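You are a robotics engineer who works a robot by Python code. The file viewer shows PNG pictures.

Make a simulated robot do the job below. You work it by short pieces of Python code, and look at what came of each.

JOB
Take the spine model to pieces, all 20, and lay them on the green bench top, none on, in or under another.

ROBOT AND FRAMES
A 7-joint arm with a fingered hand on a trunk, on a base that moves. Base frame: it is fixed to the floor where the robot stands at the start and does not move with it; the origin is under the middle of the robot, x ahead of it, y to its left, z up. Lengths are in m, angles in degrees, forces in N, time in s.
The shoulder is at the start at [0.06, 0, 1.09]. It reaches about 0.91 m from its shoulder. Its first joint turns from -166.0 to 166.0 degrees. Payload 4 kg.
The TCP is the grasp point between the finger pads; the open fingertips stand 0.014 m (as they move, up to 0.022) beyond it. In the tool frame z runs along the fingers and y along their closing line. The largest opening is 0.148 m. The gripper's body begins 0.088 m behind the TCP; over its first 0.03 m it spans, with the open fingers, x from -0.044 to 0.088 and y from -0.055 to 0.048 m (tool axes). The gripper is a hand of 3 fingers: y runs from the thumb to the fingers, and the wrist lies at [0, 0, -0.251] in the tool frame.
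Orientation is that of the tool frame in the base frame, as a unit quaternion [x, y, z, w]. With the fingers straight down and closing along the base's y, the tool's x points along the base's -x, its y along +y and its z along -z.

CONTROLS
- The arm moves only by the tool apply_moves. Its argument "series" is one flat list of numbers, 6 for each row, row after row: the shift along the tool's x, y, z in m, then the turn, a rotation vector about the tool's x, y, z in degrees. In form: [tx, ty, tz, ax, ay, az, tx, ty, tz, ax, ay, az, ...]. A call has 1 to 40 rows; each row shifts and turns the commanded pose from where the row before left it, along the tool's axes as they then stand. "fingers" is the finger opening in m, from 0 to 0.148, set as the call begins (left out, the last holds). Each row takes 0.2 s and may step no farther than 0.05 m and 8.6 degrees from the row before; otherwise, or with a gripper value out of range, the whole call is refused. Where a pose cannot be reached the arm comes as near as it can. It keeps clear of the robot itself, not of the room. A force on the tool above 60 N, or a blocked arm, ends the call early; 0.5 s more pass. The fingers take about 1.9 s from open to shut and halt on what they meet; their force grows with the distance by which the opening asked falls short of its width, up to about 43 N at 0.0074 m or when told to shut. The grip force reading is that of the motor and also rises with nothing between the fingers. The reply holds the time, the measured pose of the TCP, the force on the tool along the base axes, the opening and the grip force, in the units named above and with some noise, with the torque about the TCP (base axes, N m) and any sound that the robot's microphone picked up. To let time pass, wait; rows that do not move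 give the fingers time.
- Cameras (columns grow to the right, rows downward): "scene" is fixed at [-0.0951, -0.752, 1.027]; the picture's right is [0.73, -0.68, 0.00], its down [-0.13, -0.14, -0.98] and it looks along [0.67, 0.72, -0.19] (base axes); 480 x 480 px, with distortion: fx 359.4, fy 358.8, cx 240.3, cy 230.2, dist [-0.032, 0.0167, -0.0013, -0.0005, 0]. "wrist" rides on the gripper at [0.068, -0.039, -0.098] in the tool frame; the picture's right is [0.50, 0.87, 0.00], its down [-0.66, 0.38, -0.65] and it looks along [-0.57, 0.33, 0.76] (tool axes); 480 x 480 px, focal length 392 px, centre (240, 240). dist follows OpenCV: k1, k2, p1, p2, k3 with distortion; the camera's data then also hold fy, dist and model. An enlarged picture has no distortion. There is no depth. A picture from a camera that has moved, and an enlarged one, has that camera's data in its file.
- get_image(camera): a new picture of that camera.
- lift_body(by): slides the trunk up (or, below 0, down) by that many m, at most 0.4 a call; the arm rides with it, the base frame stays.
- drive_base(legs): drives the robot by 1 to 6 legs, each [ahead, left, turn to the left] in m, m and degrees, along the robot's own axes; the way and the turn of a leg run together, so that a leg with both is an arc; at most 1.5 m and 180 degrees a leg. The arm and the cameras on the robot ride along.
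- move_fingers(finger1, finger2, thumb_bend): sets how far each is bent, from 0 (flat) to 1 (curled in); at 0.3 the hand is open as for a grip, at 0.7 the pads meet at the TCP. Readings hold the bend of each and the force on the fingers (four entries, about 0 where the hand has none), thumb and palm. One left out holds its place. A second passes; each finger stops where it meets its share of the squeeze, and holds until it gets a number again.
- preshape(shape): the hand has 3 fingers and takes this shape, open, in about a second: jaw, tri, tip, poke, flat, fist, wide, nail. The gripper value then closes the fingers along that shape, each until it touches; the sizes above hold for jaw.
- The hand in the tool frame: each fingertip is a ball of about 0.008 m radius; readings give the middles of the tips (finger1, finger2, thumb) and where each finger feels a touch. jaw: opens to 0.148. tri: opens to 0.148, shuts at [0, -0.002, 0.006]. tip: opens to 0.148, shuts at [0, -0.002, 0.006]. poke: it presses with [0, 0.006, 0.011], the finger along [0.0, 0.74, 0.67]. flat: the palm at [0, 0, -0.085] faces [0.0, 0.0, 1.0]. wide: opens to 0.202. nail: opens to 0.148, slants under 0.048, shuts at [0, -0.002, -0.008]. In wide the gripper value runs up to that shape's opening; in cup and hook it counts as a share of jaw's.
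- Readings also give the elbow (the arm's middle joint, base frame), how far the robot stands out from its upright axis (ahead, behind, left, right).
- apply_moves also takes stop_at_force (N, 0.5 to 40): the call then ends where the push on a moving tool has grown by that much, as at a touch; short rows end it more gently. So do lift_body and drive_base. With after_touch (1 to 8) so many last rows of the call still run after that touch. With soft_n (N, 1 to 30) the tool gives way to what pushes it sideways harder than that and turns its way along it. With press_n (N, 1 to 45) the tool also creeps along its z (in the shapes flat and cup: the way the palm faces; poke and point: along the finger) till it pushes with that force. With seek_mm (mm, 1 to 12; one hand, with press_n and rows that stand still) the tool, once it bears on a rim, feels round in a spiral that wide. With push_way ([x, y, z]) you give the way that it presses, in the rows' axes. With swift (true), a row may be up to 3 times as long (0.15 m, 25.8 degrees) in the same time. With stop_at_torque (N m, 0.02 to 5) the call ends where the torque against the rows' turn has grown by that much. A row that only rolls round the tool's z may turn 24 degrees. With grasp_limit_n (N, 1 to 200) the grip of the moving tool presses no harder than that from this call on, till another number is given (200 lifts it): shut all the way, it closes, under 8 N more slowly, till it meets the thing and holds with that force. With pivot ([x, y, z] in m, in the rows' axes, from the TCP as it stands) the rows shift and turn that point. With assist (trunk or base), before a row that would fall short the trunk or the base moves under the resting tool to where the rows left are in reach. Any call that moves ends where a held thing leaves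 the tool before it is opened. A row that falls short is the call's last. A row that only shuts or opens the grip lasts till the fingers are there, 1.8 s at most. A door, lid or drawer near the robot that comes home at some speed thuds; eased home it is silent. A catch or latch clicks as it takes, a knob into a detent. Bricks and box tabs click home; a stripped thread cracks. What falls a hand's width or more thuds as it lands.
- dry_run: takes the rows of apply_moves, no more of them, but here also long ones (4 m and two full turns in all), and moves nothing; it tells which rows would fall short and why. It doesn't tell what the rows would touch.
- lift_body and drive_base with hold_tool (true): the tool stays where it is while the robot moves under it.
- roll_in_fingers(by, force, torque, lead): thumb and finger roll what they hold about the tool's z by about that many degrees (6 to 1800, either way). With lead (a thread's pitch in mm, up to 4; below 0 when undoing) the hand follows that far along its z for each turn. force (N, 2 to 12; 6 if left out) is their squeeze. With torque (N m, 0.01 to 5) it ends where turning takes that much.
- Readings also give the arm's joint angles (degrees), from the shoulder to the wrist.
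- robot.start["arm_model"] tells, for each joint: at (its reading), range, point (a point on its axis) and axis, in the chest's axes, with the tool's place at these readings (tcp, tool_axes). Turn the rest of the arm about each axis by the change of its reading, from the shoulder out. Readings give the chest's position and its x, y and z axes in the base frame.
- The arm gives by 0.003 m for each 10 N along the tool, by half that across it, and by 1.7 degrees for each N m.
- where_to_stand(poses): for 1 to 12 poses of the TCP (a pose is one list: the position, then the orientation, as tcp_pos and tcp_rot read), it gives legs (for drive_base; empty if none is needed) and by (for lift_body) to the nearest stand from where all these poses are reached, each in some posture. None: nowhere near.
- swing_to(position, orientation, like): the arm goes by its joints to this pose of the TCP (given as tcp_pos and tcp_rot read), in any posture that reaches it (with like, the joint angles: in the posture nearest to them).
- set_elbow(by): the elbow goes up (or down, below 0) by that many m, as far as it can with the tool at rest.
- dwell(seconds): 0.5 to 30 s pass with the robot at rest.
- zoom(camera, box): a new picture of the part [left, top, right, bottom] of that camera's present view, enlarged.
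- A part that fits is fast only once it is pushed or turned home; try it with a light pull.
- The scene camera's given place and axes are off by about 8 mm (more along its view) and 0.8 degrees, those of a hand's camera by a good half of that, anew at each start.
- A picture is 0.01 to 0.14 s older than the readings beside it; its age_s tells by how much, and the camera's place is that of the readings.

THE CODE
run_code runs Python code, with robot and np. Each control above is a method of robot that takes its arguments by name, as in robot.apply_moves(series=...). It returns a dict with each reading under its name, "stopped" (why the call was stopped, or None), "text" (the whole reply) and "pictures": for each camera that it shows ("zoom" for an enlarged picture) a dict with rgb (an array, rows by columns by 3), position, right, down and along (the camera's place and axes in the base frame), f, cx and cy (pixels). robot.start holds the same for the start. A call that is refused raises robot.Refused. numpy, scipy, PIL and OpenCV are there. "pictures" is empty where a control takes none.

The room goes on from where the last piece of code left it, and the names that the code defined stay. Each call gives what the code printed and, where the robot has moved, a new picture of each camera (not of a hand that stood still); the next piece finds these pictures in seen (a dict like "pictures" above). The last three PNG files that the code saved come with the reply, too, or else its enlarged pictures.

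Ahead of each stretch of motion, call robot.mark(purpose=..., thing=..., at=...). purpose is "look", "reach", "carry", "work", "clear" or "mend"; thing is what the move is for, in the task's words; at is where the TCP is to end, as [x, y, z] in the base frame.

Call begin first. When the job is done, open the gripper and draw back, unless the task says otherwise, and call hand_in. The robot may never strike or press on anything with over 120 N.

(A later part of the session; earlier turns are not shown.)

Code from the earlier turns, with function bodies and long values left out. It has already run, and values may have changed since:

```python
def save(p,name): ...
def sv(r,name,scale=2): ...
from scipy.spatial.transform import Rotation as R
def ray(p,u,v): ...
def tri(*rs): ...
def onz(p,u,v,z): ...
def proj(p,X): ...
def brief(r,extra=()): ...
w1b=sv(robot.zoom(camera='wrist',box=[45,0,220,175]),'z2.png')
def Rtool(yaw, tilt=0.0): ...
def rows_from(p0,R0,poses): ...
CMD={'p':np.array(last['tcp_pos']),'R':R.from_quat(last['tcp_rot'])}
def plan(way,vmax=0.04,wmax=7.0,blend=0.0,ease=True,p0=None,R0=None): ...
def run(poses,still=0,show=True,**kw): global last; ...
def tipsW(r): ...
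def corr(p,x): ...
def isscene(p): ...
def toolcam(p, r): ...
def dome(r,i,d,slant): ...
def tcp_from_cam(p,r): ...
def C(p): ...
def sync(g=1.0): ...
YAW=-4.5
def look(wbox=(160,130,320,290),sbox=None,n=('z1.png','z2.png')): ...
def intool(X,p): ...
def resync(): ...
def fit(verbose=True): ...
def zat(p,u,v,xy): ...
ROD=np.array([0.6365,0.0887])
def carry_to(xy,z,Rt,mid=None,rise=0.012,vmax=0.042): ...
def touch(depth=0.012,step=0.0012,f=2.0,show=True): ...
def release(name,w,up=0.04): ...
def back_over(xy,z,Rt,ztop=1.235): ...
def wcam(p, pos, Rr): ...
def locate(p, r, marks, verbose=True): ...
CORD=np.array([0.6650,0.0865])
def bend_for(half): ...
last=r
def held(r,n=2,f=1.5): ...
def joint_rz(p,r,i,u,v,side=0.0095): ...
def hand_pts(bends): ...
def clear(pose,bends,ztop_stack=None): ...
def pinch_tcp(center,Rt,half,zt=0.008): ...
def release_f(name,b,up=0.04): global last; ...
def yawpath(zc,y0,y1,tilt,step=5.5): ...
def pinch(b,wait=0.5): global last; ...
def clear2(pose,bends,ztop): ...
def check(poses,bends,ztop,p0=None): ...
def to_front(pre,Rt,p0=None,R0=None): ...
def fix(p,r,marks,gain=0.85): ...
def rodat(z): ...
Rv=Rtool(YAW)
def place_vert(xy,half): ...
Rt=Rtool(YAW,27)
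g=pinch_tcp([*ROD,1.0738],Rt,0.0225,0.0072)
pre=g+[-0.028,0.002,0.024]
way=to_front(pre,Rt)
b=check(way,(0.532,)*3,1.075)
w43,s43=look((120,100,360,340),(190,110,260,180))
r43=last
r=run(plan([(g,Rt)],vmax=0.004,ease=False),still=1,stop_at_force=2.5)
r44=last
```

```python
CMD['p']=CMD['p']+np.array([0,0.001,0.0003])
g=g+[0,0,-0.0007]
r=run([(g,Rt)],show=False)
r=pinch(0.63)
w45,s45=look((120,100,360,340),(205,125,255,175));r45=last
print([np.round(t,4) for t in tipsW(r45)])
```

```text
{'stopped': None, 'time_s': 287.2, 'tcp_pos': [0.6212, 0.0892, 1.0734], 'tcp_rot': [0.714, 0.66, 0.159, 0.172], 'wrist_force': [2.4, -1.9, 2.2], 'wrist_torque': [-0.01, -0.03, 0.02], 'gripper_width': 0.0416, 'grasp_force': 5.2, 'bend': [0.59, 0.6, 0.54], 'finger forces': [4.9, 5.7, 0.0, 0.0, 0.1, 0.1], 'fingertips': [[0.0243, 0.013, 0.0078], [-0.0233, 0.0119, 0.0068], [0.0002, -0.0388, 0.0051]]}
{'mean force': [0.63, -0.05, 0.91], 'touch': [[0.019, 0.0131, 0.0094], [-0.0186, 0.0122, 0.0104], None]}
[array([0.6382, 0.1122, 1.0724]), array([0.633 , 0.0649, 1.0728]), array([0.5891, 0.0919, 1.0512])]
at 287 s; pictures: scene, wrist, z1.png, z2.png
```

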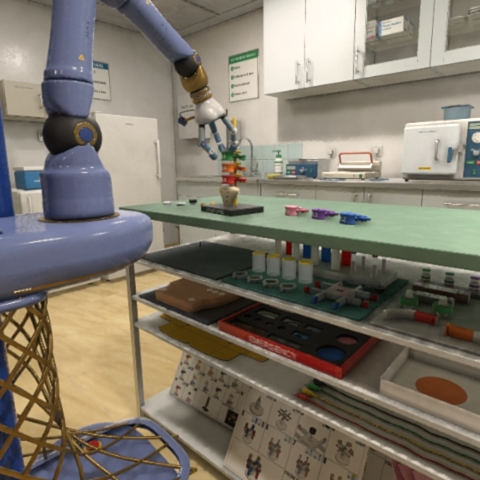

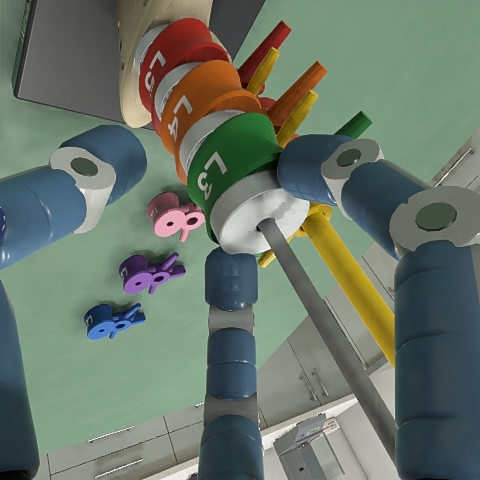

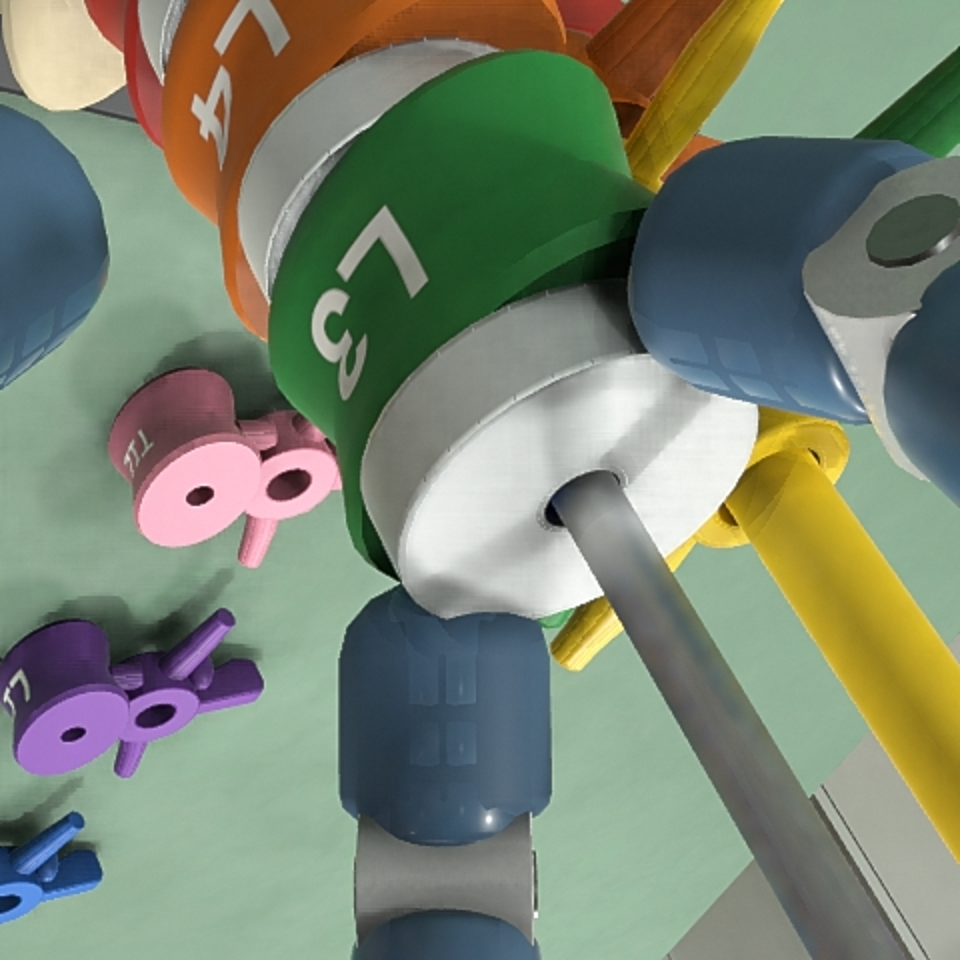

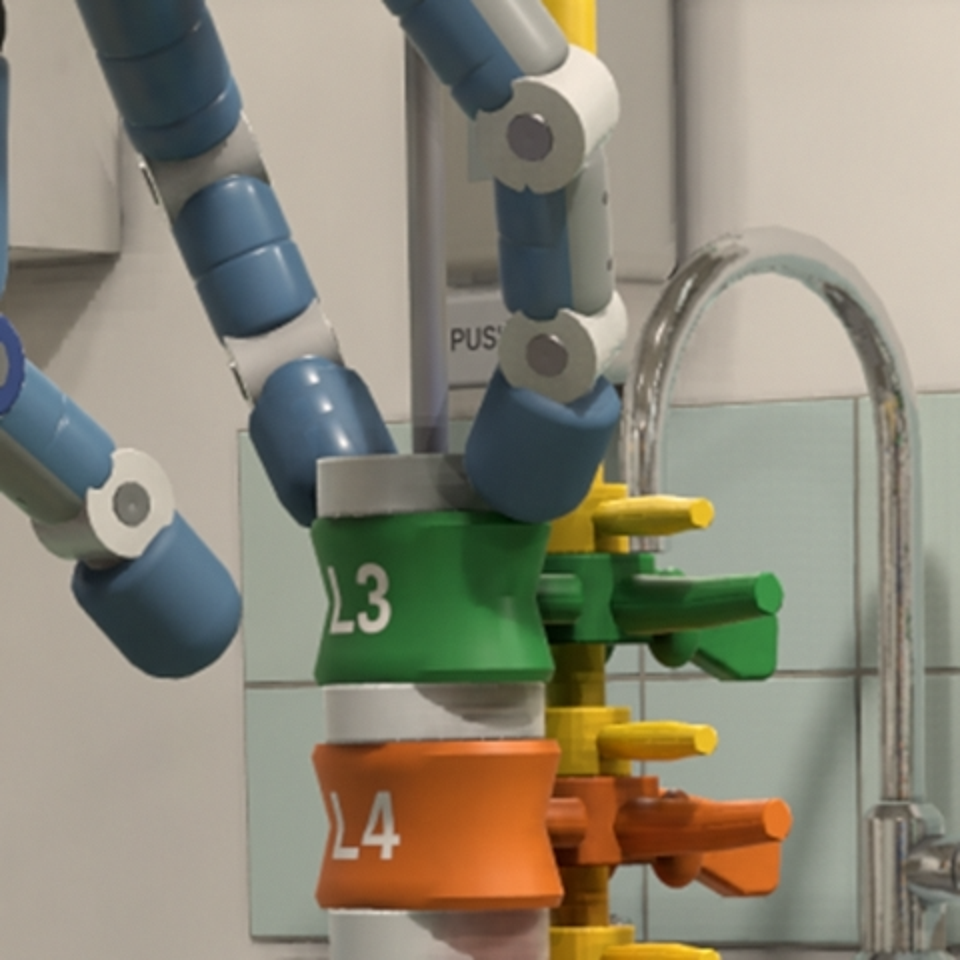

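```python
robot.mark(purpose='carry',thing='disc under L2',at=[0.575,0.366,0.897])
p=CMD['p'].copy();Rn=CMD['R']
r=run([(p+[0.0006,0,h],Rn) for h in (0.0015,0.003,0.006,0.010,0.015)],stop_at_force=5)
w46,s46=look((120,100,360,340),(205,125,255,175));r46=last
```

```text
{'stopped': None, 'time_s': 288.6, 'tcp_pos': [0.6221, 0.0886, 1.089], 'tcp_rot': [0.714, 0.661, 0.157, 0.17], 'wrist_force': [0.9, -0.2, -1.1], 'wrist_torque': [0.0, -0.02, -0.01], 'gripper_width': 0.0412, 'grasp_force': 5.7, 'bend': [0.59, 0.61, 0.54], 'finger forces': [5.3, 6.0, 0.0, 0.0, 0.1, 0.0], 'fingertips': [[0.0255, 0.0114, 0.0075], [-0.0212, 0.012, 0.0071], [0.0002, -0.0388, 0.0051]]}
{'touch': [[0.0193, 0.0118, 0.0085], [-0.0154, 0.012, 0.0087], None], "joints allow a turn about the tool's z of": [150.0, -190.0]}
   err mm [-0.2 -1.3  0.4] deg [-0.01  0.25  0.08]
at 289 s; pictures: scene, wrist, z1.png, z2.png
```

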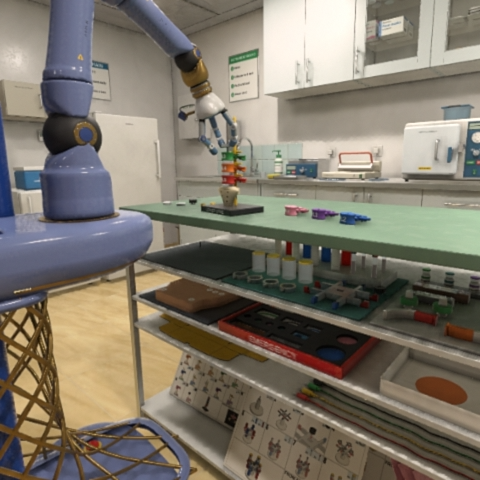

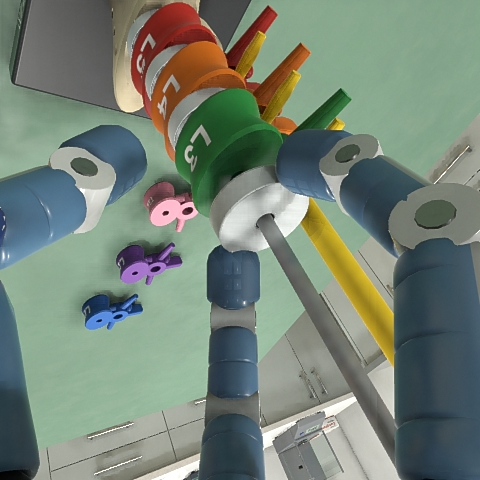

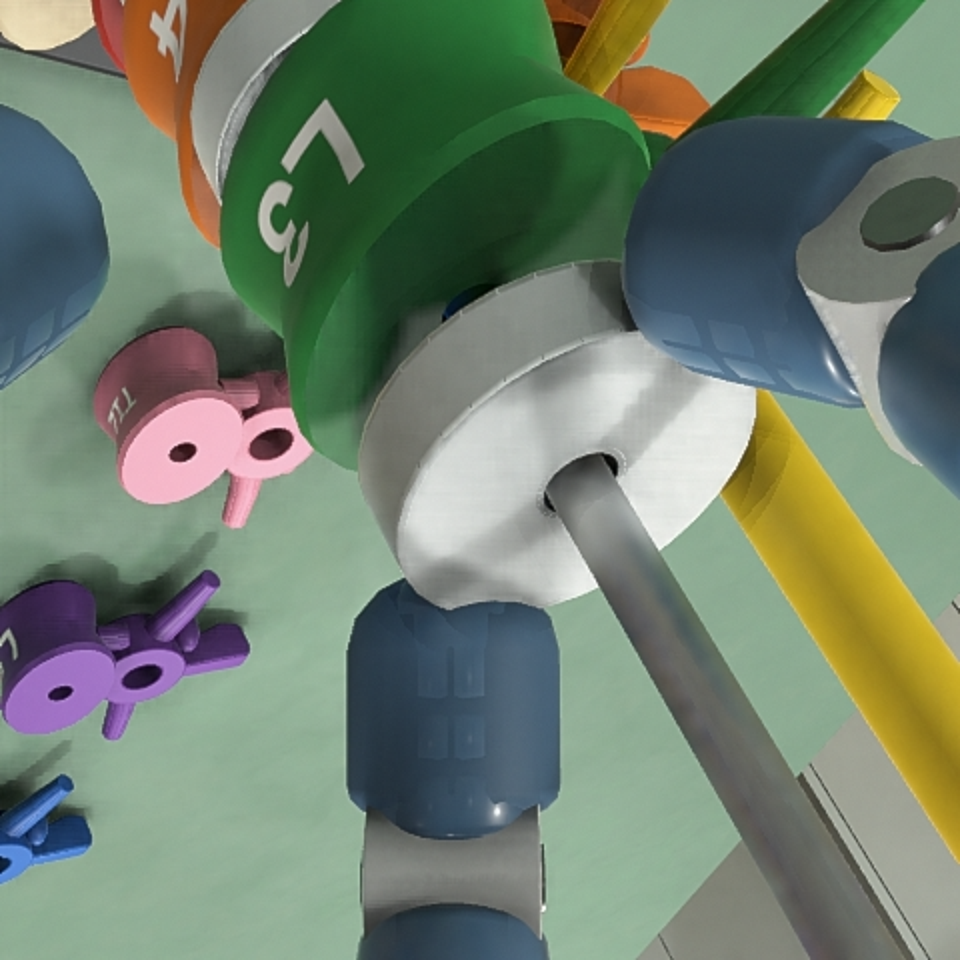

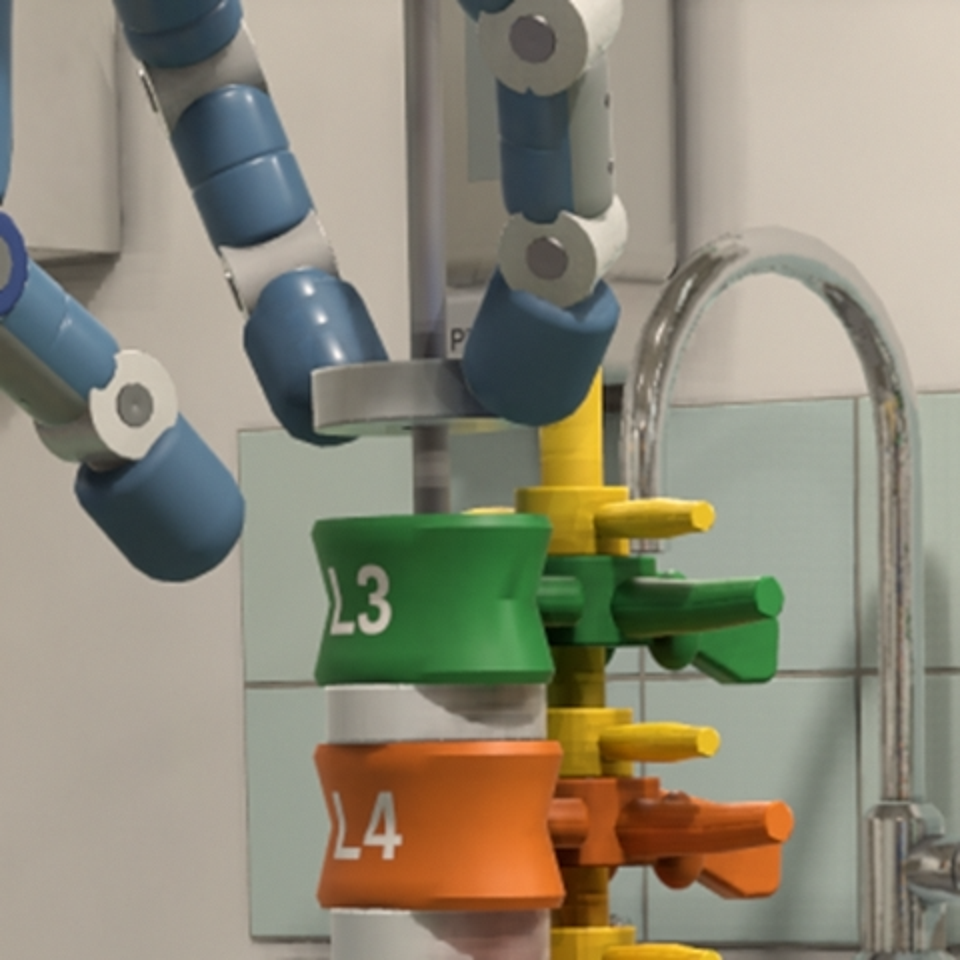

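```python
p=CMD['p'].copy();Rn=CMD['R']
r=run(plan([(np.r_[p[:2]+[0,0.0006],1.188],Rn)],vmax=0.005,ease=False),stop_at_force=3.5)
w47,s47=look((120,100,360,340),(200,85,250,135));r47=last
```

```text
{'stopped': None, 'time_s': 293.0, 'tcp_pos': [0.6235, 0.0892, 1.1882], 'tcp_rot': [0.714, 0.661, 0.157, 0.17], 'wrist_force': [0.2, -0.5, -0.9], 'wrist_torque': [0.02, -0.01, -0.05], 'gripper_width': 0.04, 'grasp_force': 5.3, 'bend': [0.59, 0.61, 0.54], 'finger forces': [5.3, 6.1, 0.0, 0.0, 0.0, 0.1], 'fingertips': [[0.0252, 0.0098, 0.0079], [-0.0216, 0.0118, 0.0078], [0.0002, -0.0388, 0.0051]]}
{'touch': [[0.019, 0.0118, 0.0075], [-0.0156, 0.0125, 0.0084], None], "joints allow a turn about the tool's z of": [150.0, -190.0]}
   err mm [ 1.2 -1.3  0.2] deg [-0.01  0.25  0.08]
at 293 s; pictures: scene, wrist, z1.png, z2.png
```

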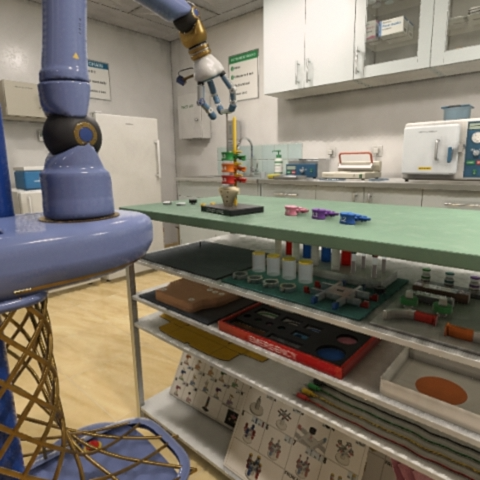

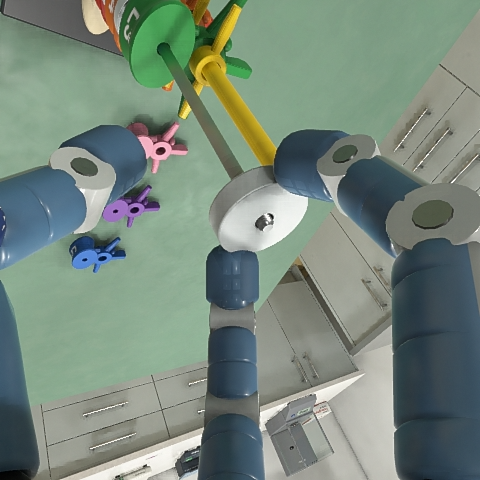

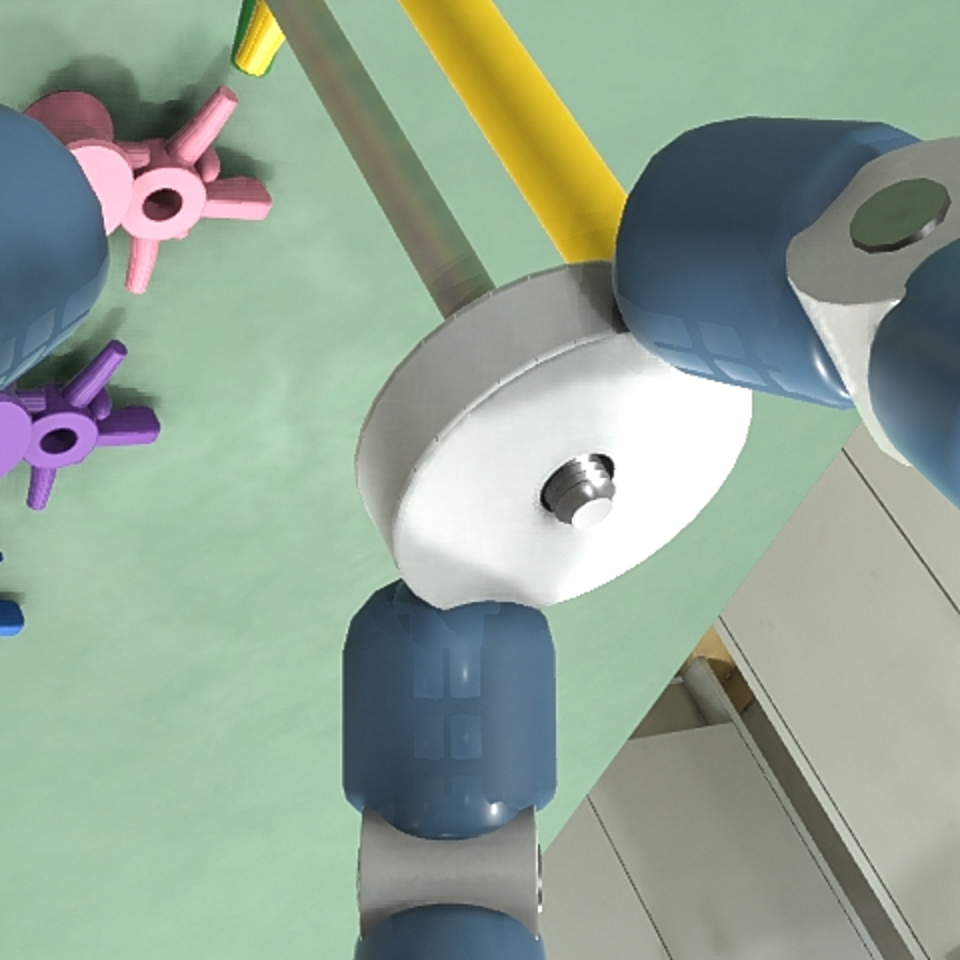

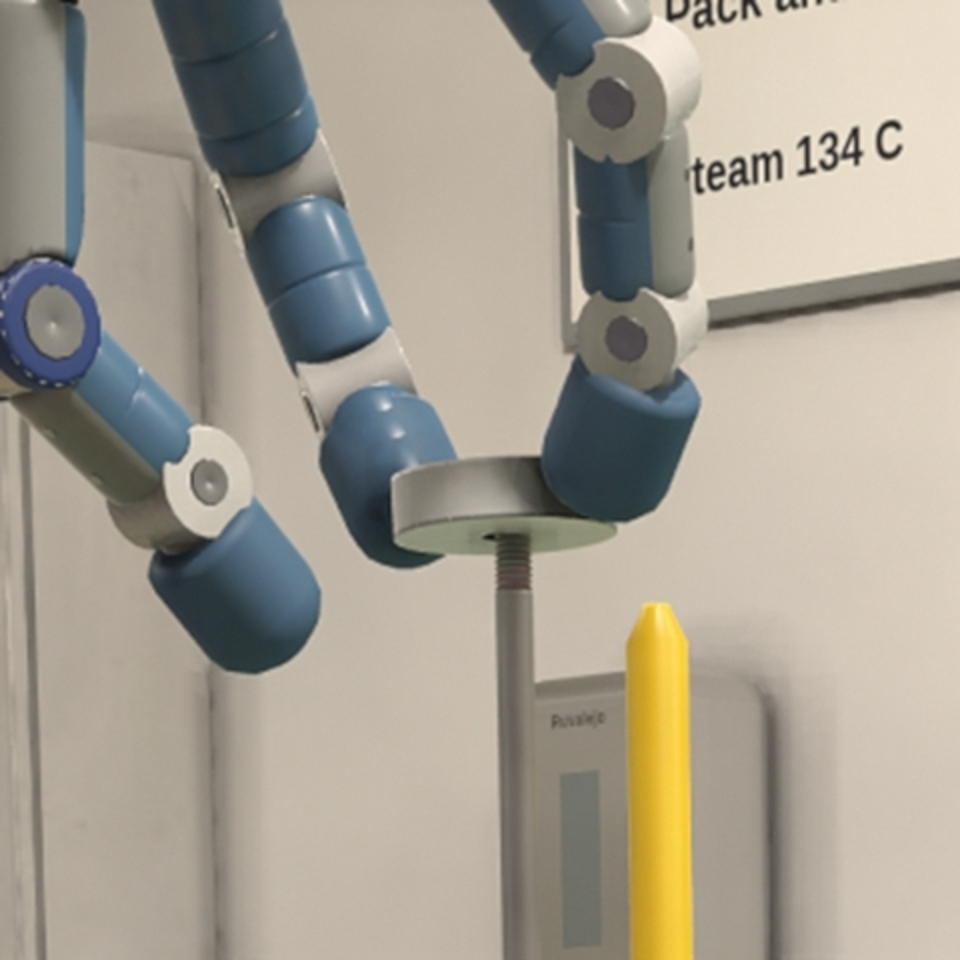

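```python
def place_flat(xy,half,z0,Rv_=None,back=0.003,f=4):
    Rv_=Rv if Rv_ is None else Rv_
    t0=pinch_tcp([xy[0]+back,xy[1],z0],Rv_,half,0.0075);t1=pinch_tcp([*xy,0.8925],Rv_,half,0.0075)
    way=carry_to(t0[:2],t0[2],Rv_,vmax=0.038)
    r=run(way)
    if not held(r): return r
    way=plan([(t1,Rv_)],vmax=0.0035,ease=False)
    way+=[(t1-[0,0,d],Rv_) for d in np.arange(1,8)*0.0011]
    return run(way,stop_at_force=f)
p=CMD['p'].copy();Rn=CMD['R']
r=run(plan([(np.r_[p[:2],1.208],Rn)],vmax=0.005,ease=False),stop_at_force=3.5)
if held(r): r=place_flat([0.586,0.368],0.0225,0.905)
w48,s48=look((120,100,360,340),(135,170,195,230));r48=last
```

```text
{'stopped': None, 'time_s': 294.5, 'tcp_pos': [0.6217, 0.0904, 1.2096], 'tcp_rot': [0.714, 0.661, 0.157, 0.17], 'wrist_force': [-0.3, 0.3, 0.2], 'wrist_torque': [-0.03, 0.0, 0.03], 'gripper_width': 0.04, 'grasp_force': 5.2, 'bend': [0.59, 0.61, 0.54], 'finger forces': [5.9, 6.0, 0.0, 0.1, 0.1, 0.0], 'fingertips': [[0.0252, 0.0098, 0.0079], [-0.0218, 0.012, 0.0063], [0.0002, -0.0388, 0.0051]]}
{'touch': [[0.0193, 0.0104, 0.0076], [-0.0159, 0.0121, 0.0077], None], "joints allow a turn about the tool's z of": [150.0, -190.0]}
   err mm [-0.6 -0.1  1.6] deg [-0.01  0.25  0.08]
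{'stopped': None, 'time_s': 297.8, 'tcp_pos': [0.5726, 0.3678, 0.9138], 'tcp_rot': [0.733, 0.68, -0.001, 0.001], 'wrist_force': [-0.5, 0.6, 0.2], 'wrist_torque': [0.02, -0.02, -0.01], 'gripper_width': 0.04, 'grasp_force': 5.6, 'bend': [0.59, 0.61, 0.54], 'finger forces': [5.8, 5.8, 0.0, 0.1, 0.0, 0.0], 'fingertips': [[0.0252, 0.0098, 0.0079], [-0.0218, 0.012, 0.0063], [0.0002, -0.0388, 0.0051]]}
{'touch': [[0.0203, 0.0111, 0.0084], [-0.0142, 0.0128, 0.008], None], "joints allow a turn about the tool's z of": [170.0, -260.0]}
   err mm [-3.4 -1.2  1.3] deg [-0.16  0.01  0.2 ]
{'stopped': "stopped in row 11: the force on the tool changed by as much as was asked; the commanded pose now lies on the row's line, as far along as the tool got", 'time_s': 300.5, 'tcp_pos': [0.5727, 0.3676, 0.896], 'tcp_rot': [0.734, 0.679, 0.0, 0.002], 'wrist_force': [0.2, -0.6, 0.8], 'wrist_torque': [0.06, 0.03, 0.01], 'gripper_width': 0.0394, 'grasp_force': 5.6, 'bend': [0.6, 0.62, 0.54], 'finger forces': [6.0, 5.0, 0.1, 0.0, 0.1, 0.1], 'fingertips': [[0.0251, 0.0087, 0.0072], [-0.0211, 0.0095, 0.005], [0.0002, -0.0388, 0.0051]]}
{'touch': [[0.0202, 0.0114, 0.0087], [-0.0149, 0.0111, 0.0056], None], "joints allow a turn about the tool's z of": [170.0, -260.0], 'stopped in row 11': "the force on the tool changed by as much as was asked; the commanded pose now lies on the row's line, as far along as the tool got"}
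   err mm [-0.3 -1.4  3.7] deg [-0.17 -0.16  0.04]
at 300 s; pictures: scene, wrist, z1.png, z2.png
```

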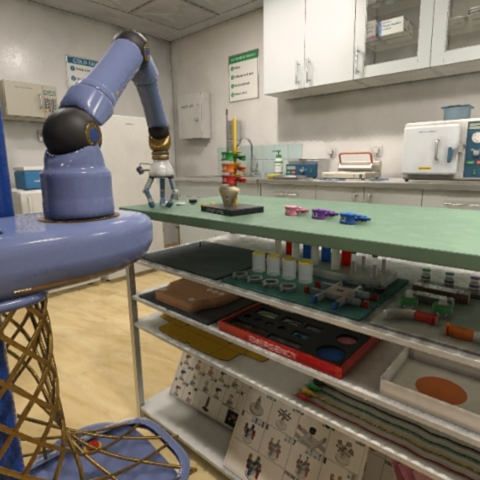

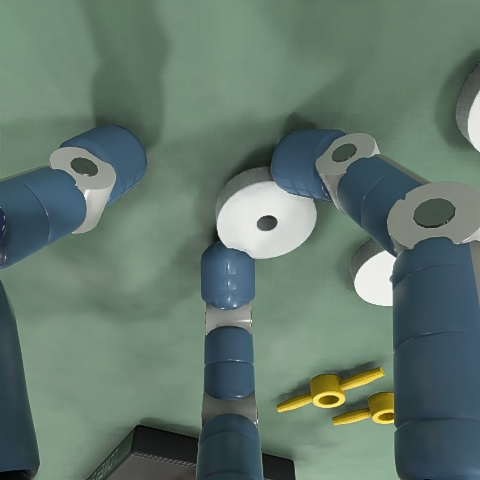

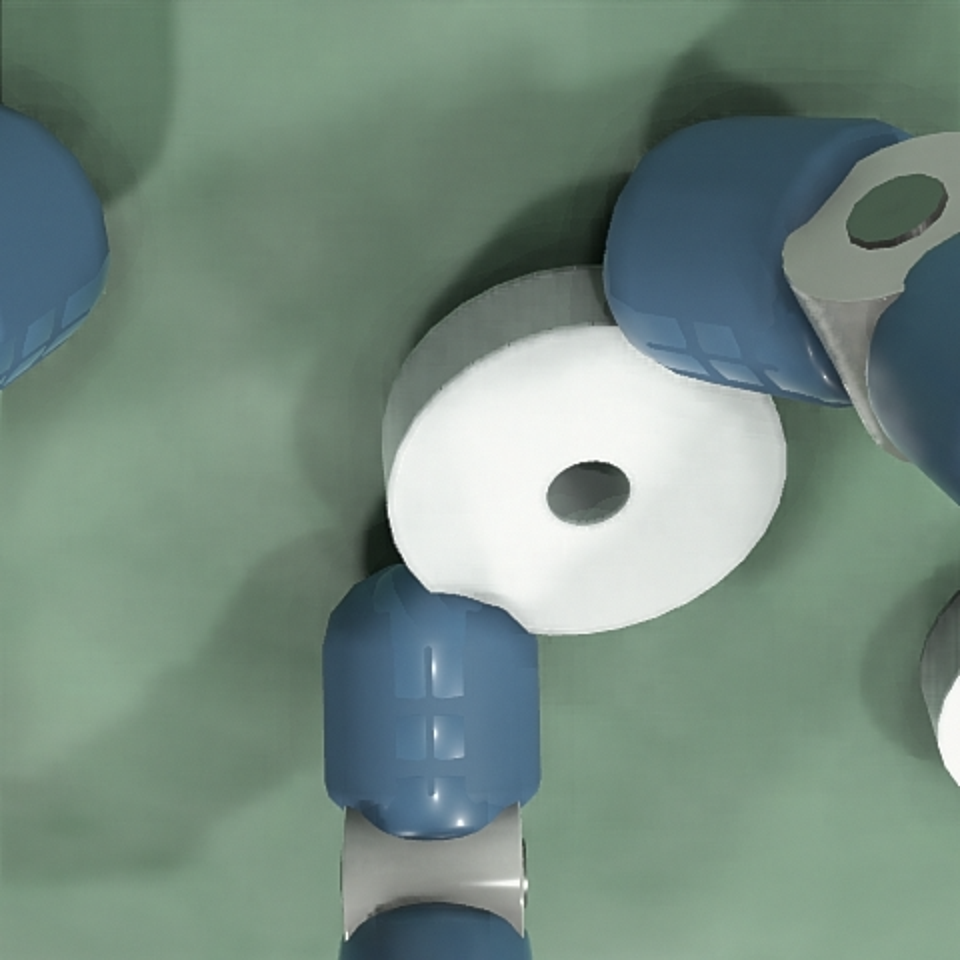

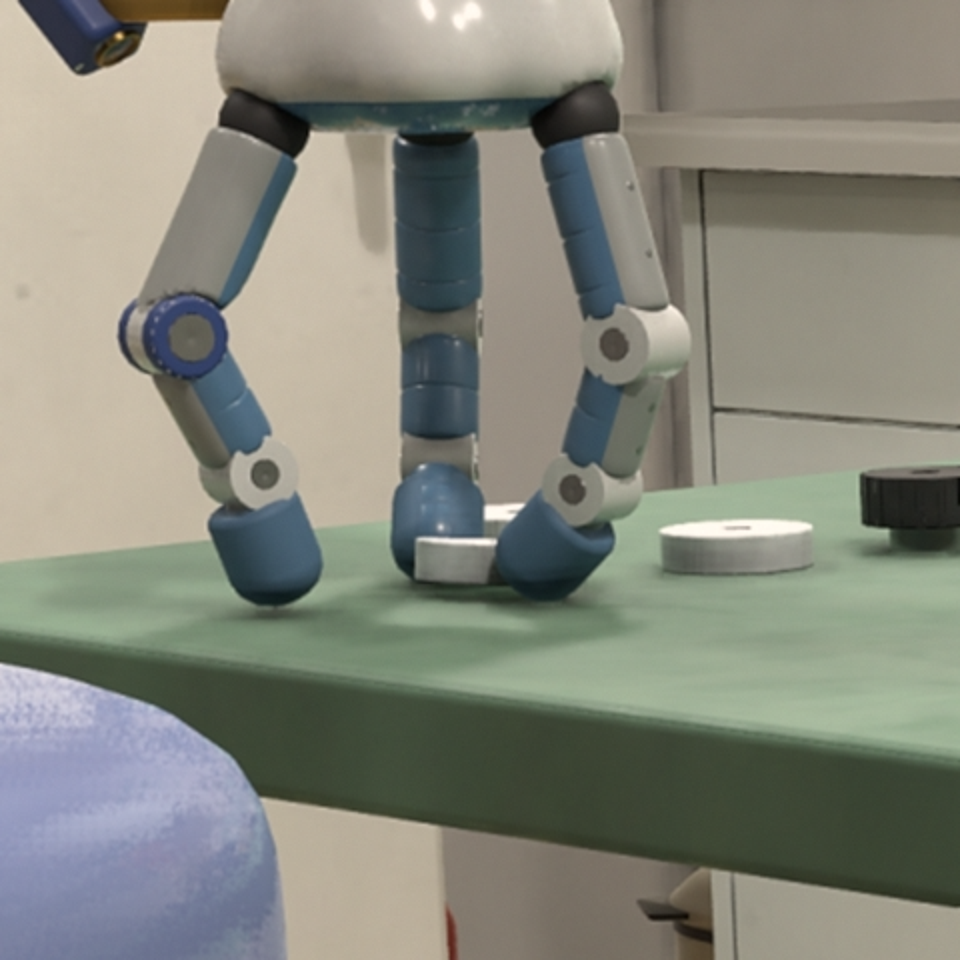

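```python
def nerve_poses(zaxis,tilt,y0=34,y1=9):
    zc=zaxis+0.0033;out=[]
    for y,dz in [(y0,-0.0062),((2*y0+y1)/3,-0.0062),((y0+2*y1)/3,-0.0062),(y1,-0.005),(y1,0)]:
        Rt=Rtool(y,tilt);out.append((pinch_tcp([*CORD,zc+dz],Rt,0.0135,0.007),Rt))
    return out
def tips_at(pose,b):
    rr=0.008+(0.7-b)/5.405
    X=pose[0]+pose[1].apply([[rr*0.866,rr*0.5,0.0055],[-rr*0.866,rr*0.5,0.0055]])
    Y=R.from_euler('z',4.5,degrees=True).apply(X-np.r_[CORD,0]);return np.round(Y[:,[1,0,2]],4)
for tilt in (40,43,46):
    print(tilt)
    for zax in (1.0645,0.9945):
        for ps in nerve_poses(zax,tilt)[::2]:
            o=clear2(ps,(0.565,0.565,0.3),zax+0.0015);print('  ',zax,{k:v for k,v in o.items() if k in('rod','body','sacrum','plate')},tips_at(ps,0.565)[0])
        o=clear2(ps,(0.645,0.645,0.3),zax+0.0015);print('   closed',{k:v for k,v in o.items() if k in('rod','body')})
# sacrum outline from earlier pictures
for nm,uv in (('R',(232,410)),('L',(667,650))):
    print(nm,[np.round(onz(C(w1b),uv[0]/2,uv[1]/2,z)[:2]-ROD,4) for z in (0.95,0.955)])
```

```text
40
   1.0645 {'rod': (3.2, 'palm'), 'body': (1.9, 'f1_2tip'), 'sacrum': (40.3, 'th_2tip'), 'plate': (95.9, 'th_2tip')} [ 0.0259 -0.0133  1.0683]
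   1.0645 {'rod': (-0.7, 'palm'), 'body': (10.8, 'f1_2tip'), 'sacrum': (42.1, 'th_2tip'), 'plate': (95.9, 'th_2tip')} [ 0.0286 -0.0053  1.0683]
   1.0645 {'rod': (-1.5, 'palm'), 'body': (17.2, 'f1_2tip'), 'sacrum': (48.1, 'th_2tip'), 'plate': (102.1, 'th_2tip')} [ 0.0291 -0.0011  1.0745]
   closed {'rod': (-1.5, 'palm'), 'body': (5.6, 'f1_2tip')}
   0.9945 {'rod': (3.2, 'palm'), 'body': (1.9, 'f1_2tip'), 'sacrum': (12.3, 'th_2tip'), 'plate': (25.9, 'th_2tip')} [ 0.0259 -0.0133  0.9983]
   0.9945 {'rod': (-0.7, 'palm'), 'body': (10.8, 'f1_2tip'), 'sacrum': (16.1, 'th_2tip'), 'plate': (25.9, 'th_2tip')} [ 0.0286 -0.0053  0.9983]
   0.9945 {'rod': (-1.5, 'palm'), 'body': (17.2, 'f1_2tip'), 'sacrum': (17.3, 'th_2tip'), 'plate': (32.1, 'th_2tip')} [ 0.0291 -0.0011  1.0045]
   closed {'rod': (-1.5, 'palm'), 'body': (5.6, 'f1_2tip')}
43
   1.0645 {'rod': (8.1, 'palm'), 'body': (1.6, 'f1_2tip'), 'sacrum': (35.4, 'th_2tip'), 'plate': (92.4, 'th_2tip')} [ 0.0257 -0.0136  1.0686]
   1.0645 {'rod': (3.9, 'palm'), 'body': (10.3, 'f1_2tip'), 'sacrum': (36.6, 'th_2tip'), 'plate': (92.4, 'th_2tip')} [ 0.0285 -0.0057  1.0686]
   1.0645 {'rod': (2.7, 'palm'), 'body': (16.9, 'th_2tip'), 'sacrum': (42.7, 'th_2tip'), 'plate': (98.6, 'th_2tip')} [ 0.029  -0.0015  1.0748]
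   closed {'rod': (2.7, 'palm'), 'body': (5.4, 'f1_2tip')}
   0.9945 {'rod': (8.1, 'palm'), 'body': (1.6, 'f1_2tip'), 'sacrum': (7.8, 'th_2tip'), 'plate': (22.4, 'th_2tip')} [ 0.0257 -0.0136  0.9986]
   0.9945 {'rod': (3.9, 'palm'), 'body': (10.3, 'f1_2tip'), 'sacrum': (11.1, 'th_2tip'), 'plate': (22.4, 'th_2tip')} [ 0.0285 -0.0057  0.9986]
   0.9945 {'rod': (2.7, 'palm'), 'body': (16.9, 'th_2tip'), 'sacrum': (12.1, 'th_2tip'), 'plate': (28.6, 'th_2tip')} [ 0.029  -0.0015  1.0048]
   closed {'rod': (2.7, 'palm'), 'body': (5.4, 'f1_2tip')}
46
   1.0645 {'rod': (13.0, 'palm'), 'body': (1.3, 'f1_2tip'), 'sacrum': (30.6, 'th_2tip'), 'plate': (89.0, 'th_2tip')} [ 0.0254 -0.0139  1.0689]
   1.0645 {'rod': (8.8, 'palm'), 'body': (9.8, 'f1_2'), 'sacrum': (31.5, 'th_2tip'), 'plate': (89.0, 'th_2tip')} [ 0.0284 -0.006   1.0689]
   1.0645 {'rod': (7.5, 'palm'), 'body': (12.7, 'th_2tip'), 'sacrum': (37.6, 'th_2tip'), 'plate': (95.2, 'th_2tip')} [ 0.0289 -0.0018  1.0751]
   closed {'rod': (7.5, 'palm'), 'body': (5.2, 'f1_2tip')}
   0.9945 {'rod': (13.0, 'palm'), 'body': (1.3, 'f1_2tip'), 'sacrum': (3.2, 'th_2tip'), 'plate': (19.0, 'th_2tip')} [ 0.0254 -0.0139  0.9989]
   0.9945 {'rod': (8.8, 'palm'), 'body': (9.8, 'f1_2'), 'sacrum': (5.7, 'th_2tip'), 'plate': (19.0, 'th_2tip')} [ 0.0284 -0.006   0.9989]
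   0.9945 {'rod': (7.5, 'palm'), 'body': (12.7, 'th_2tip'), 'sacrum': (6.5, 'th_2tip'), 'plate': (25.2, 'th_2tip')} [ 0.0289 -0.0018  1.0051]
   closed {'rod': (7.5, 'palm'), 'body': (5.2, 'f1_2tip')}
R [array([ 0.0005, -0.0487]), array([-0.0019, -0.0478])]
L [array([0.0041, 0.0483]), array([0.0017, 0.048 ])]
at 300 s; pictures: none, as the robot has not moved
```

```python
r=release_f('disc under L2',(0.565,0.565,0.30))
NP=nerve_poses(1.0645,45);A=NP[0]
pre=A[0]+[-0.055,0.001,0.024];over=A[0]+[-0.004,0,0.016]
way=to_front(pre,A[1]);B=(0.565,0.565,0.3)
b=check(way,B,1.066)
way2=plan([(over,A[1])],vmax=0.005,ease=False,p0=pre,R0=A[1])
b2=check(way2,B,1.066,(pre,A[1]))
print(robot.dry_run(series=rows_from(CMD['p'],CMD['R'],way+[(over,A[1])]+NP+[(NP[-1][0]+[0,0,0.15],NP[-1][1])]))['text'])
assert min(v[0] for v in b.values())>12 and min(v[0] for v in b2.values())>3
robot.mark(purpose='reach',thing='third nerve',at=[float(v) for v in NP[-1][0]])
r=run(way)
r=run(way2,still=1,stop_at_force=2.5);print(r['joint angles'])
w49,s49=look((120,100,360,340),(190,110,260,180));r49=last
```

```text
clear mm {'rod': (11.0, 'f2_2tip', 11), 'cord': (26.0, 'f2_2tip', 11), 'body': (17.7, 'f2_2tip', 11), 'proc': (75.7, 'f2_2tip', 11), 'sacrum': (106.7, 'th_2tip', 11), 'plate': (114.1, 'th_2tip', 11), 'table': (44.4, '', 0)}
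clear mm {'rod': (10.5, 'f2_2tip', 0), 'cord': (6.9, 'f2_2tip', 6), 'body': (10.8, 'f1_2tip', 9), 'proc': (9.7, 'f2_2tip', 10), 'sacrum': (49.0, 'th_2tip', 10), 'plate': (106.1, 'th_2tip', 10), 'table': (125.1, '', 10)}
every row is in reach
fingertips at the last pose, as now bent (base frame): [[0.667, 0.117, 1.224], [0.676, 0.058, 1.223], [0.598, 0.076, 1.151]]
Traceback (most recent call last):
  File "code63", line 9, in <module>
    assert min(v[0] for v in b.values())>12 and min(v[0] for v in b2.values())>3
           ^^^^^^^^^^^^^^^^^^^^^^^^^^^^^^^^^^^^^^^^^^^^^^^^^^^^^^^^^^^^^^^^^^^^^
AssertionError
at 303 s; pictures: scene, wrist
```

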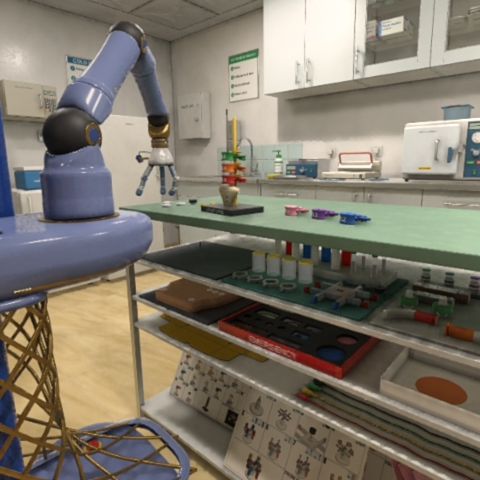

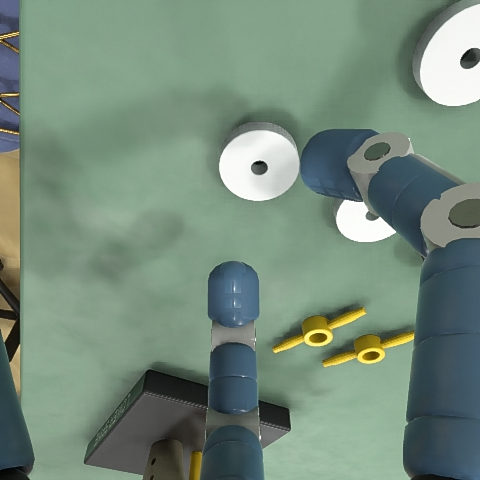

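```python
pre=A[0]+[-0.068,-0.001,0.024];over=A[0]+[-0.004,-0.001,0.016]
way=to_front(pre,A[1]);b=check(way,B,1.066)
way2=plan([(over,A[1])],vmax=0.005,ease=False,p0=pre,R0=A[1]);b2=check(way2,B,1.066,(pre,A[1]))
assert min(v[0] for v in b.values())>12 and min(v[0] for v in b2.values())>3
robot.mark(purpose='reach',thing='third nerve',at=[float(v) for v in NP[-1][0]])
r=run(way)
r=run(way2,still=1,stop_at_force=2.5);print(r['joint angles'])
w49,s49=look((120,100,360,340),(190,110,260,180));r49=last
```

```text
clear mm {'rod': (18.8, 'f2_2tip', 11), 'cord': (38.5, 'f2_2tip', 11), 'body': (19.5, 'f2_2tip', 11), 'proc': (113.3, 'f2_2tip', 11), 'sacrum': (123.7, 'f2_2tip', 11), 'plate': (114.6, 'th_2tip', 11), 'table': (44.4, '', 0)}
clear mm {'rod': (12.4, 'f2_2tip', 3), 'cord': (8.2, 'f2_2tip', 9), 'body': (10.5, 'f1_2tip', 11), 'proc': (9.7, 'f2_2tip', 12), 'sacrum': (49.2, 'th_2tip', 12), 'plate': (106.1, 'th_2tip', 12), 'table': (125.1, '', 12)}
{'stopped': None, 'time_s': 305.9, 'tcp_pos': [0.5876, 0.0815, 1.0838], 'tcp_rot': [0.436, 0.816, 0.336, 0.177], 'wrist_force': [-1.4, 0.5, -0.1], 'wrist_torque': [-0.01, 0.01, -0.04], 'gripper_width': 0.0931, 'grasp_force': 0.1, 'bend': [0.56, 0.56, 0.3], 'finger forces': [0.0, 0.0, 0.0, 0.0, 0.0, 0.1], 'fingertips': [[0.0299, 0.0174, 0.0057], [-0.0294, 0.0164, 0.0062], [0.0001, -0.087, 0.0038]]}
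{"joints allow a turn about the tool's z of": [260.0, -200.0]}
   err mm [-0.7  1.8 -1.2] deg [-0.01  0.44 -0.13]
{'stopped': None, 'time_s': 308.9, 'tcp_pos': [0.6539, 0.08, 1.0762], 'tcp_rot': [0.437, 0.816, 0.336, 0.177], 'wrist_force': [-0.7, 0.3, 0.1], 'wrist_torque': [0.01, 0.02, -0.01], 'gripper_width': 0.0931, 'grasp_force': 0.1, 'bend': [0.56, 0.56, 0.3], 'finger forces': [0.0, 0.1, 0.0, 0.0, 0.0, 0.1], 'fingertips': [[0.0299, 0.0174, 0.0057], [-0.0294, 0.0164, 0.0062], [0.0001, -0.087, 0.0038]]}
{"joints allow a turn about the tool's z of": [270.0, -70.0]}
   err mm [ 1.6  0.3 -0.8] deg [ 0.01  0.47 -0.23]
[-25.0, 5.4, -37.1, 123.2, 65.8, 36.8, -94.6]
at 309 s; pictures: scene, wrist, z1.png, z2.png
```

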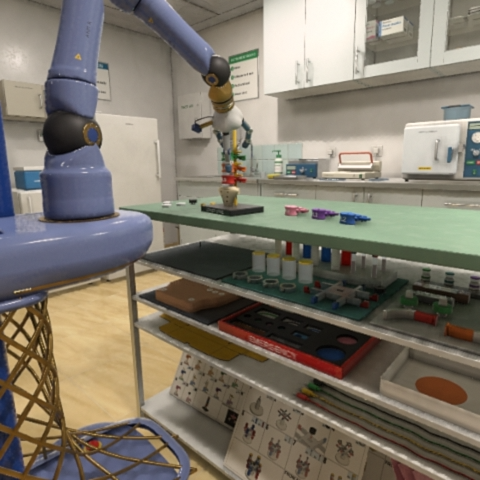

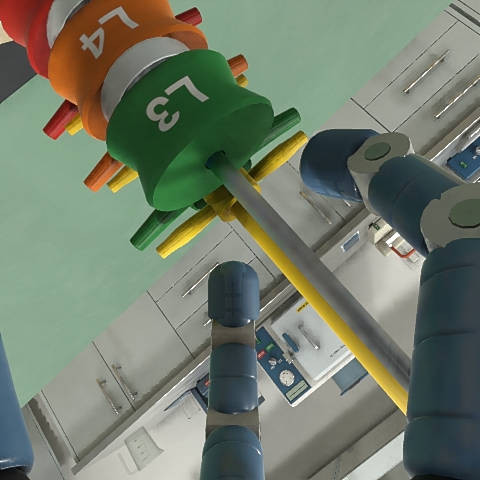

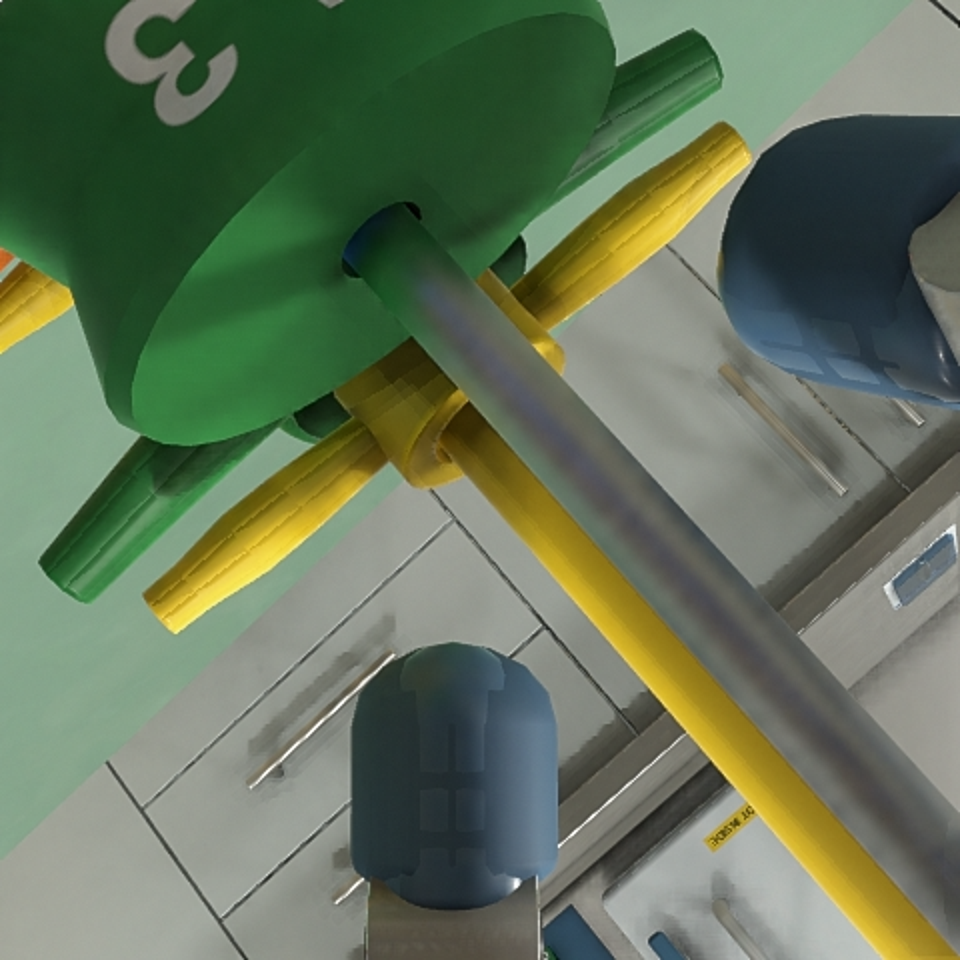

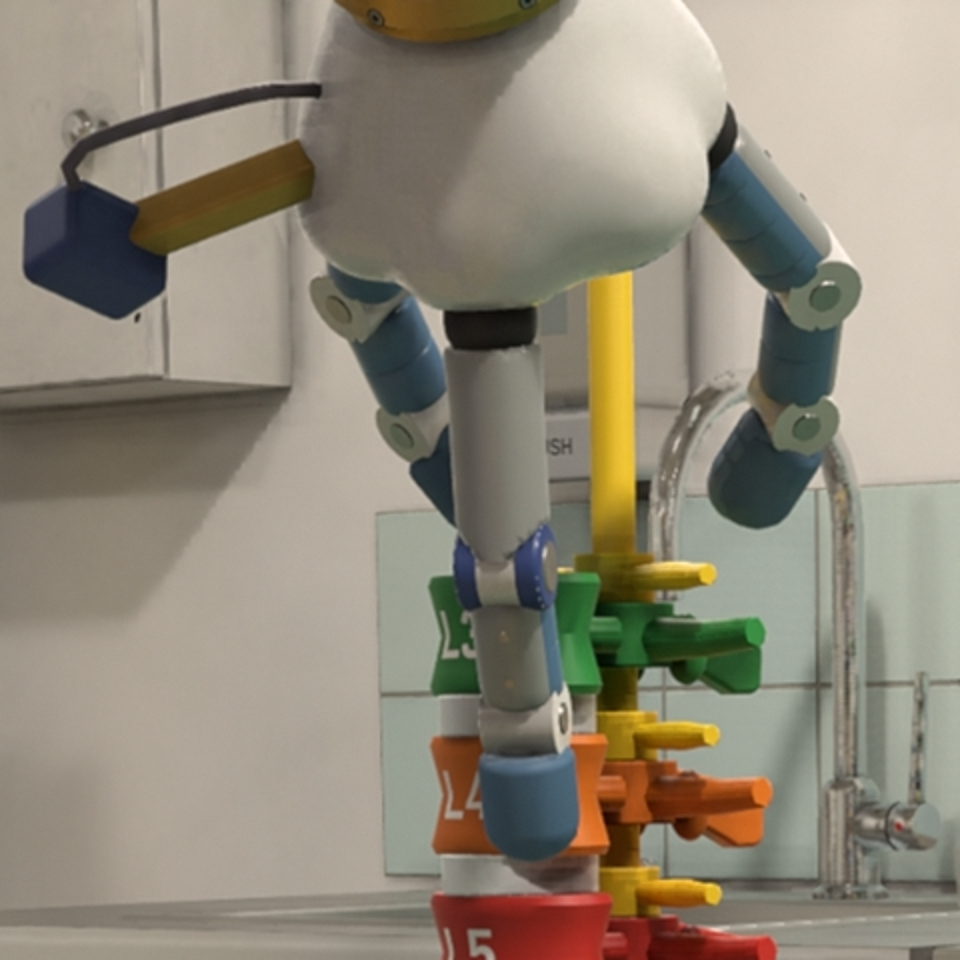

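```python
fix(w49,r49,[(rodat(1.0655),383,240)],gain=0.7)
way=plan([A],vmax=0.004,ease=False)+plan(NP[1:],vmax=0.004,wmax=4.5,ease=False,p0=A[0],R0=A[1])
r=run(way,still=1,stop_at_force=2.5);print(r['joint angles'])
w50,s50=look((140,100,380,340),(205,125,265,185));r50=last
print([np.round(t,4) for t in tipsW(r50)])
```

```text
tcp [0.6548 0.0802 1.0779] shift [0.7985 1.1892 1.5322] res [0.6 0.2]
e [2.4414 0.4283 0.0034]
{'stopped': None, 'time_s': 311.8, 'tcp_pos': [0.6531, 0.0839, 1.0665], 'tcp_rot': [0.601, 0.703, 0.289, 0.247], 'wrist_force': [0.6, 0.2, -1.1], 'wrist_torque': [0.0, 0.02, 0.02], 'gripper_width': 0.0932, 'grasp_force': 0.0, 'bend': [0.56, 0.56, 0.3], 'finger forces': [0.0, 0.0, 0.0, 0.1, 0.0, 0.0], 'fingertips': [[0.0299, 0.0174, 0.0057], [-0.0294, 0.0164, 0.0062], [0.0001, -0.087, 0.0038]]}
{"joints allow a turn about the tool's z of": [220.0, -130.0]}
   err mm [-1.6 -1.  -0.7] deg [-0.04  0.31 -0.05]
[-35.0, 0.1, -32.3, 130.5, 42.6, 6.6, -46.9]
[array([0.6646, 0.116 , 1.0747]), array([0.6735, 0.0573, 1.0736]), array([0.5946, 0.0748, 1.0026])]
at 312 s; pictures: scene, wrist, z1.png, z2.png
```

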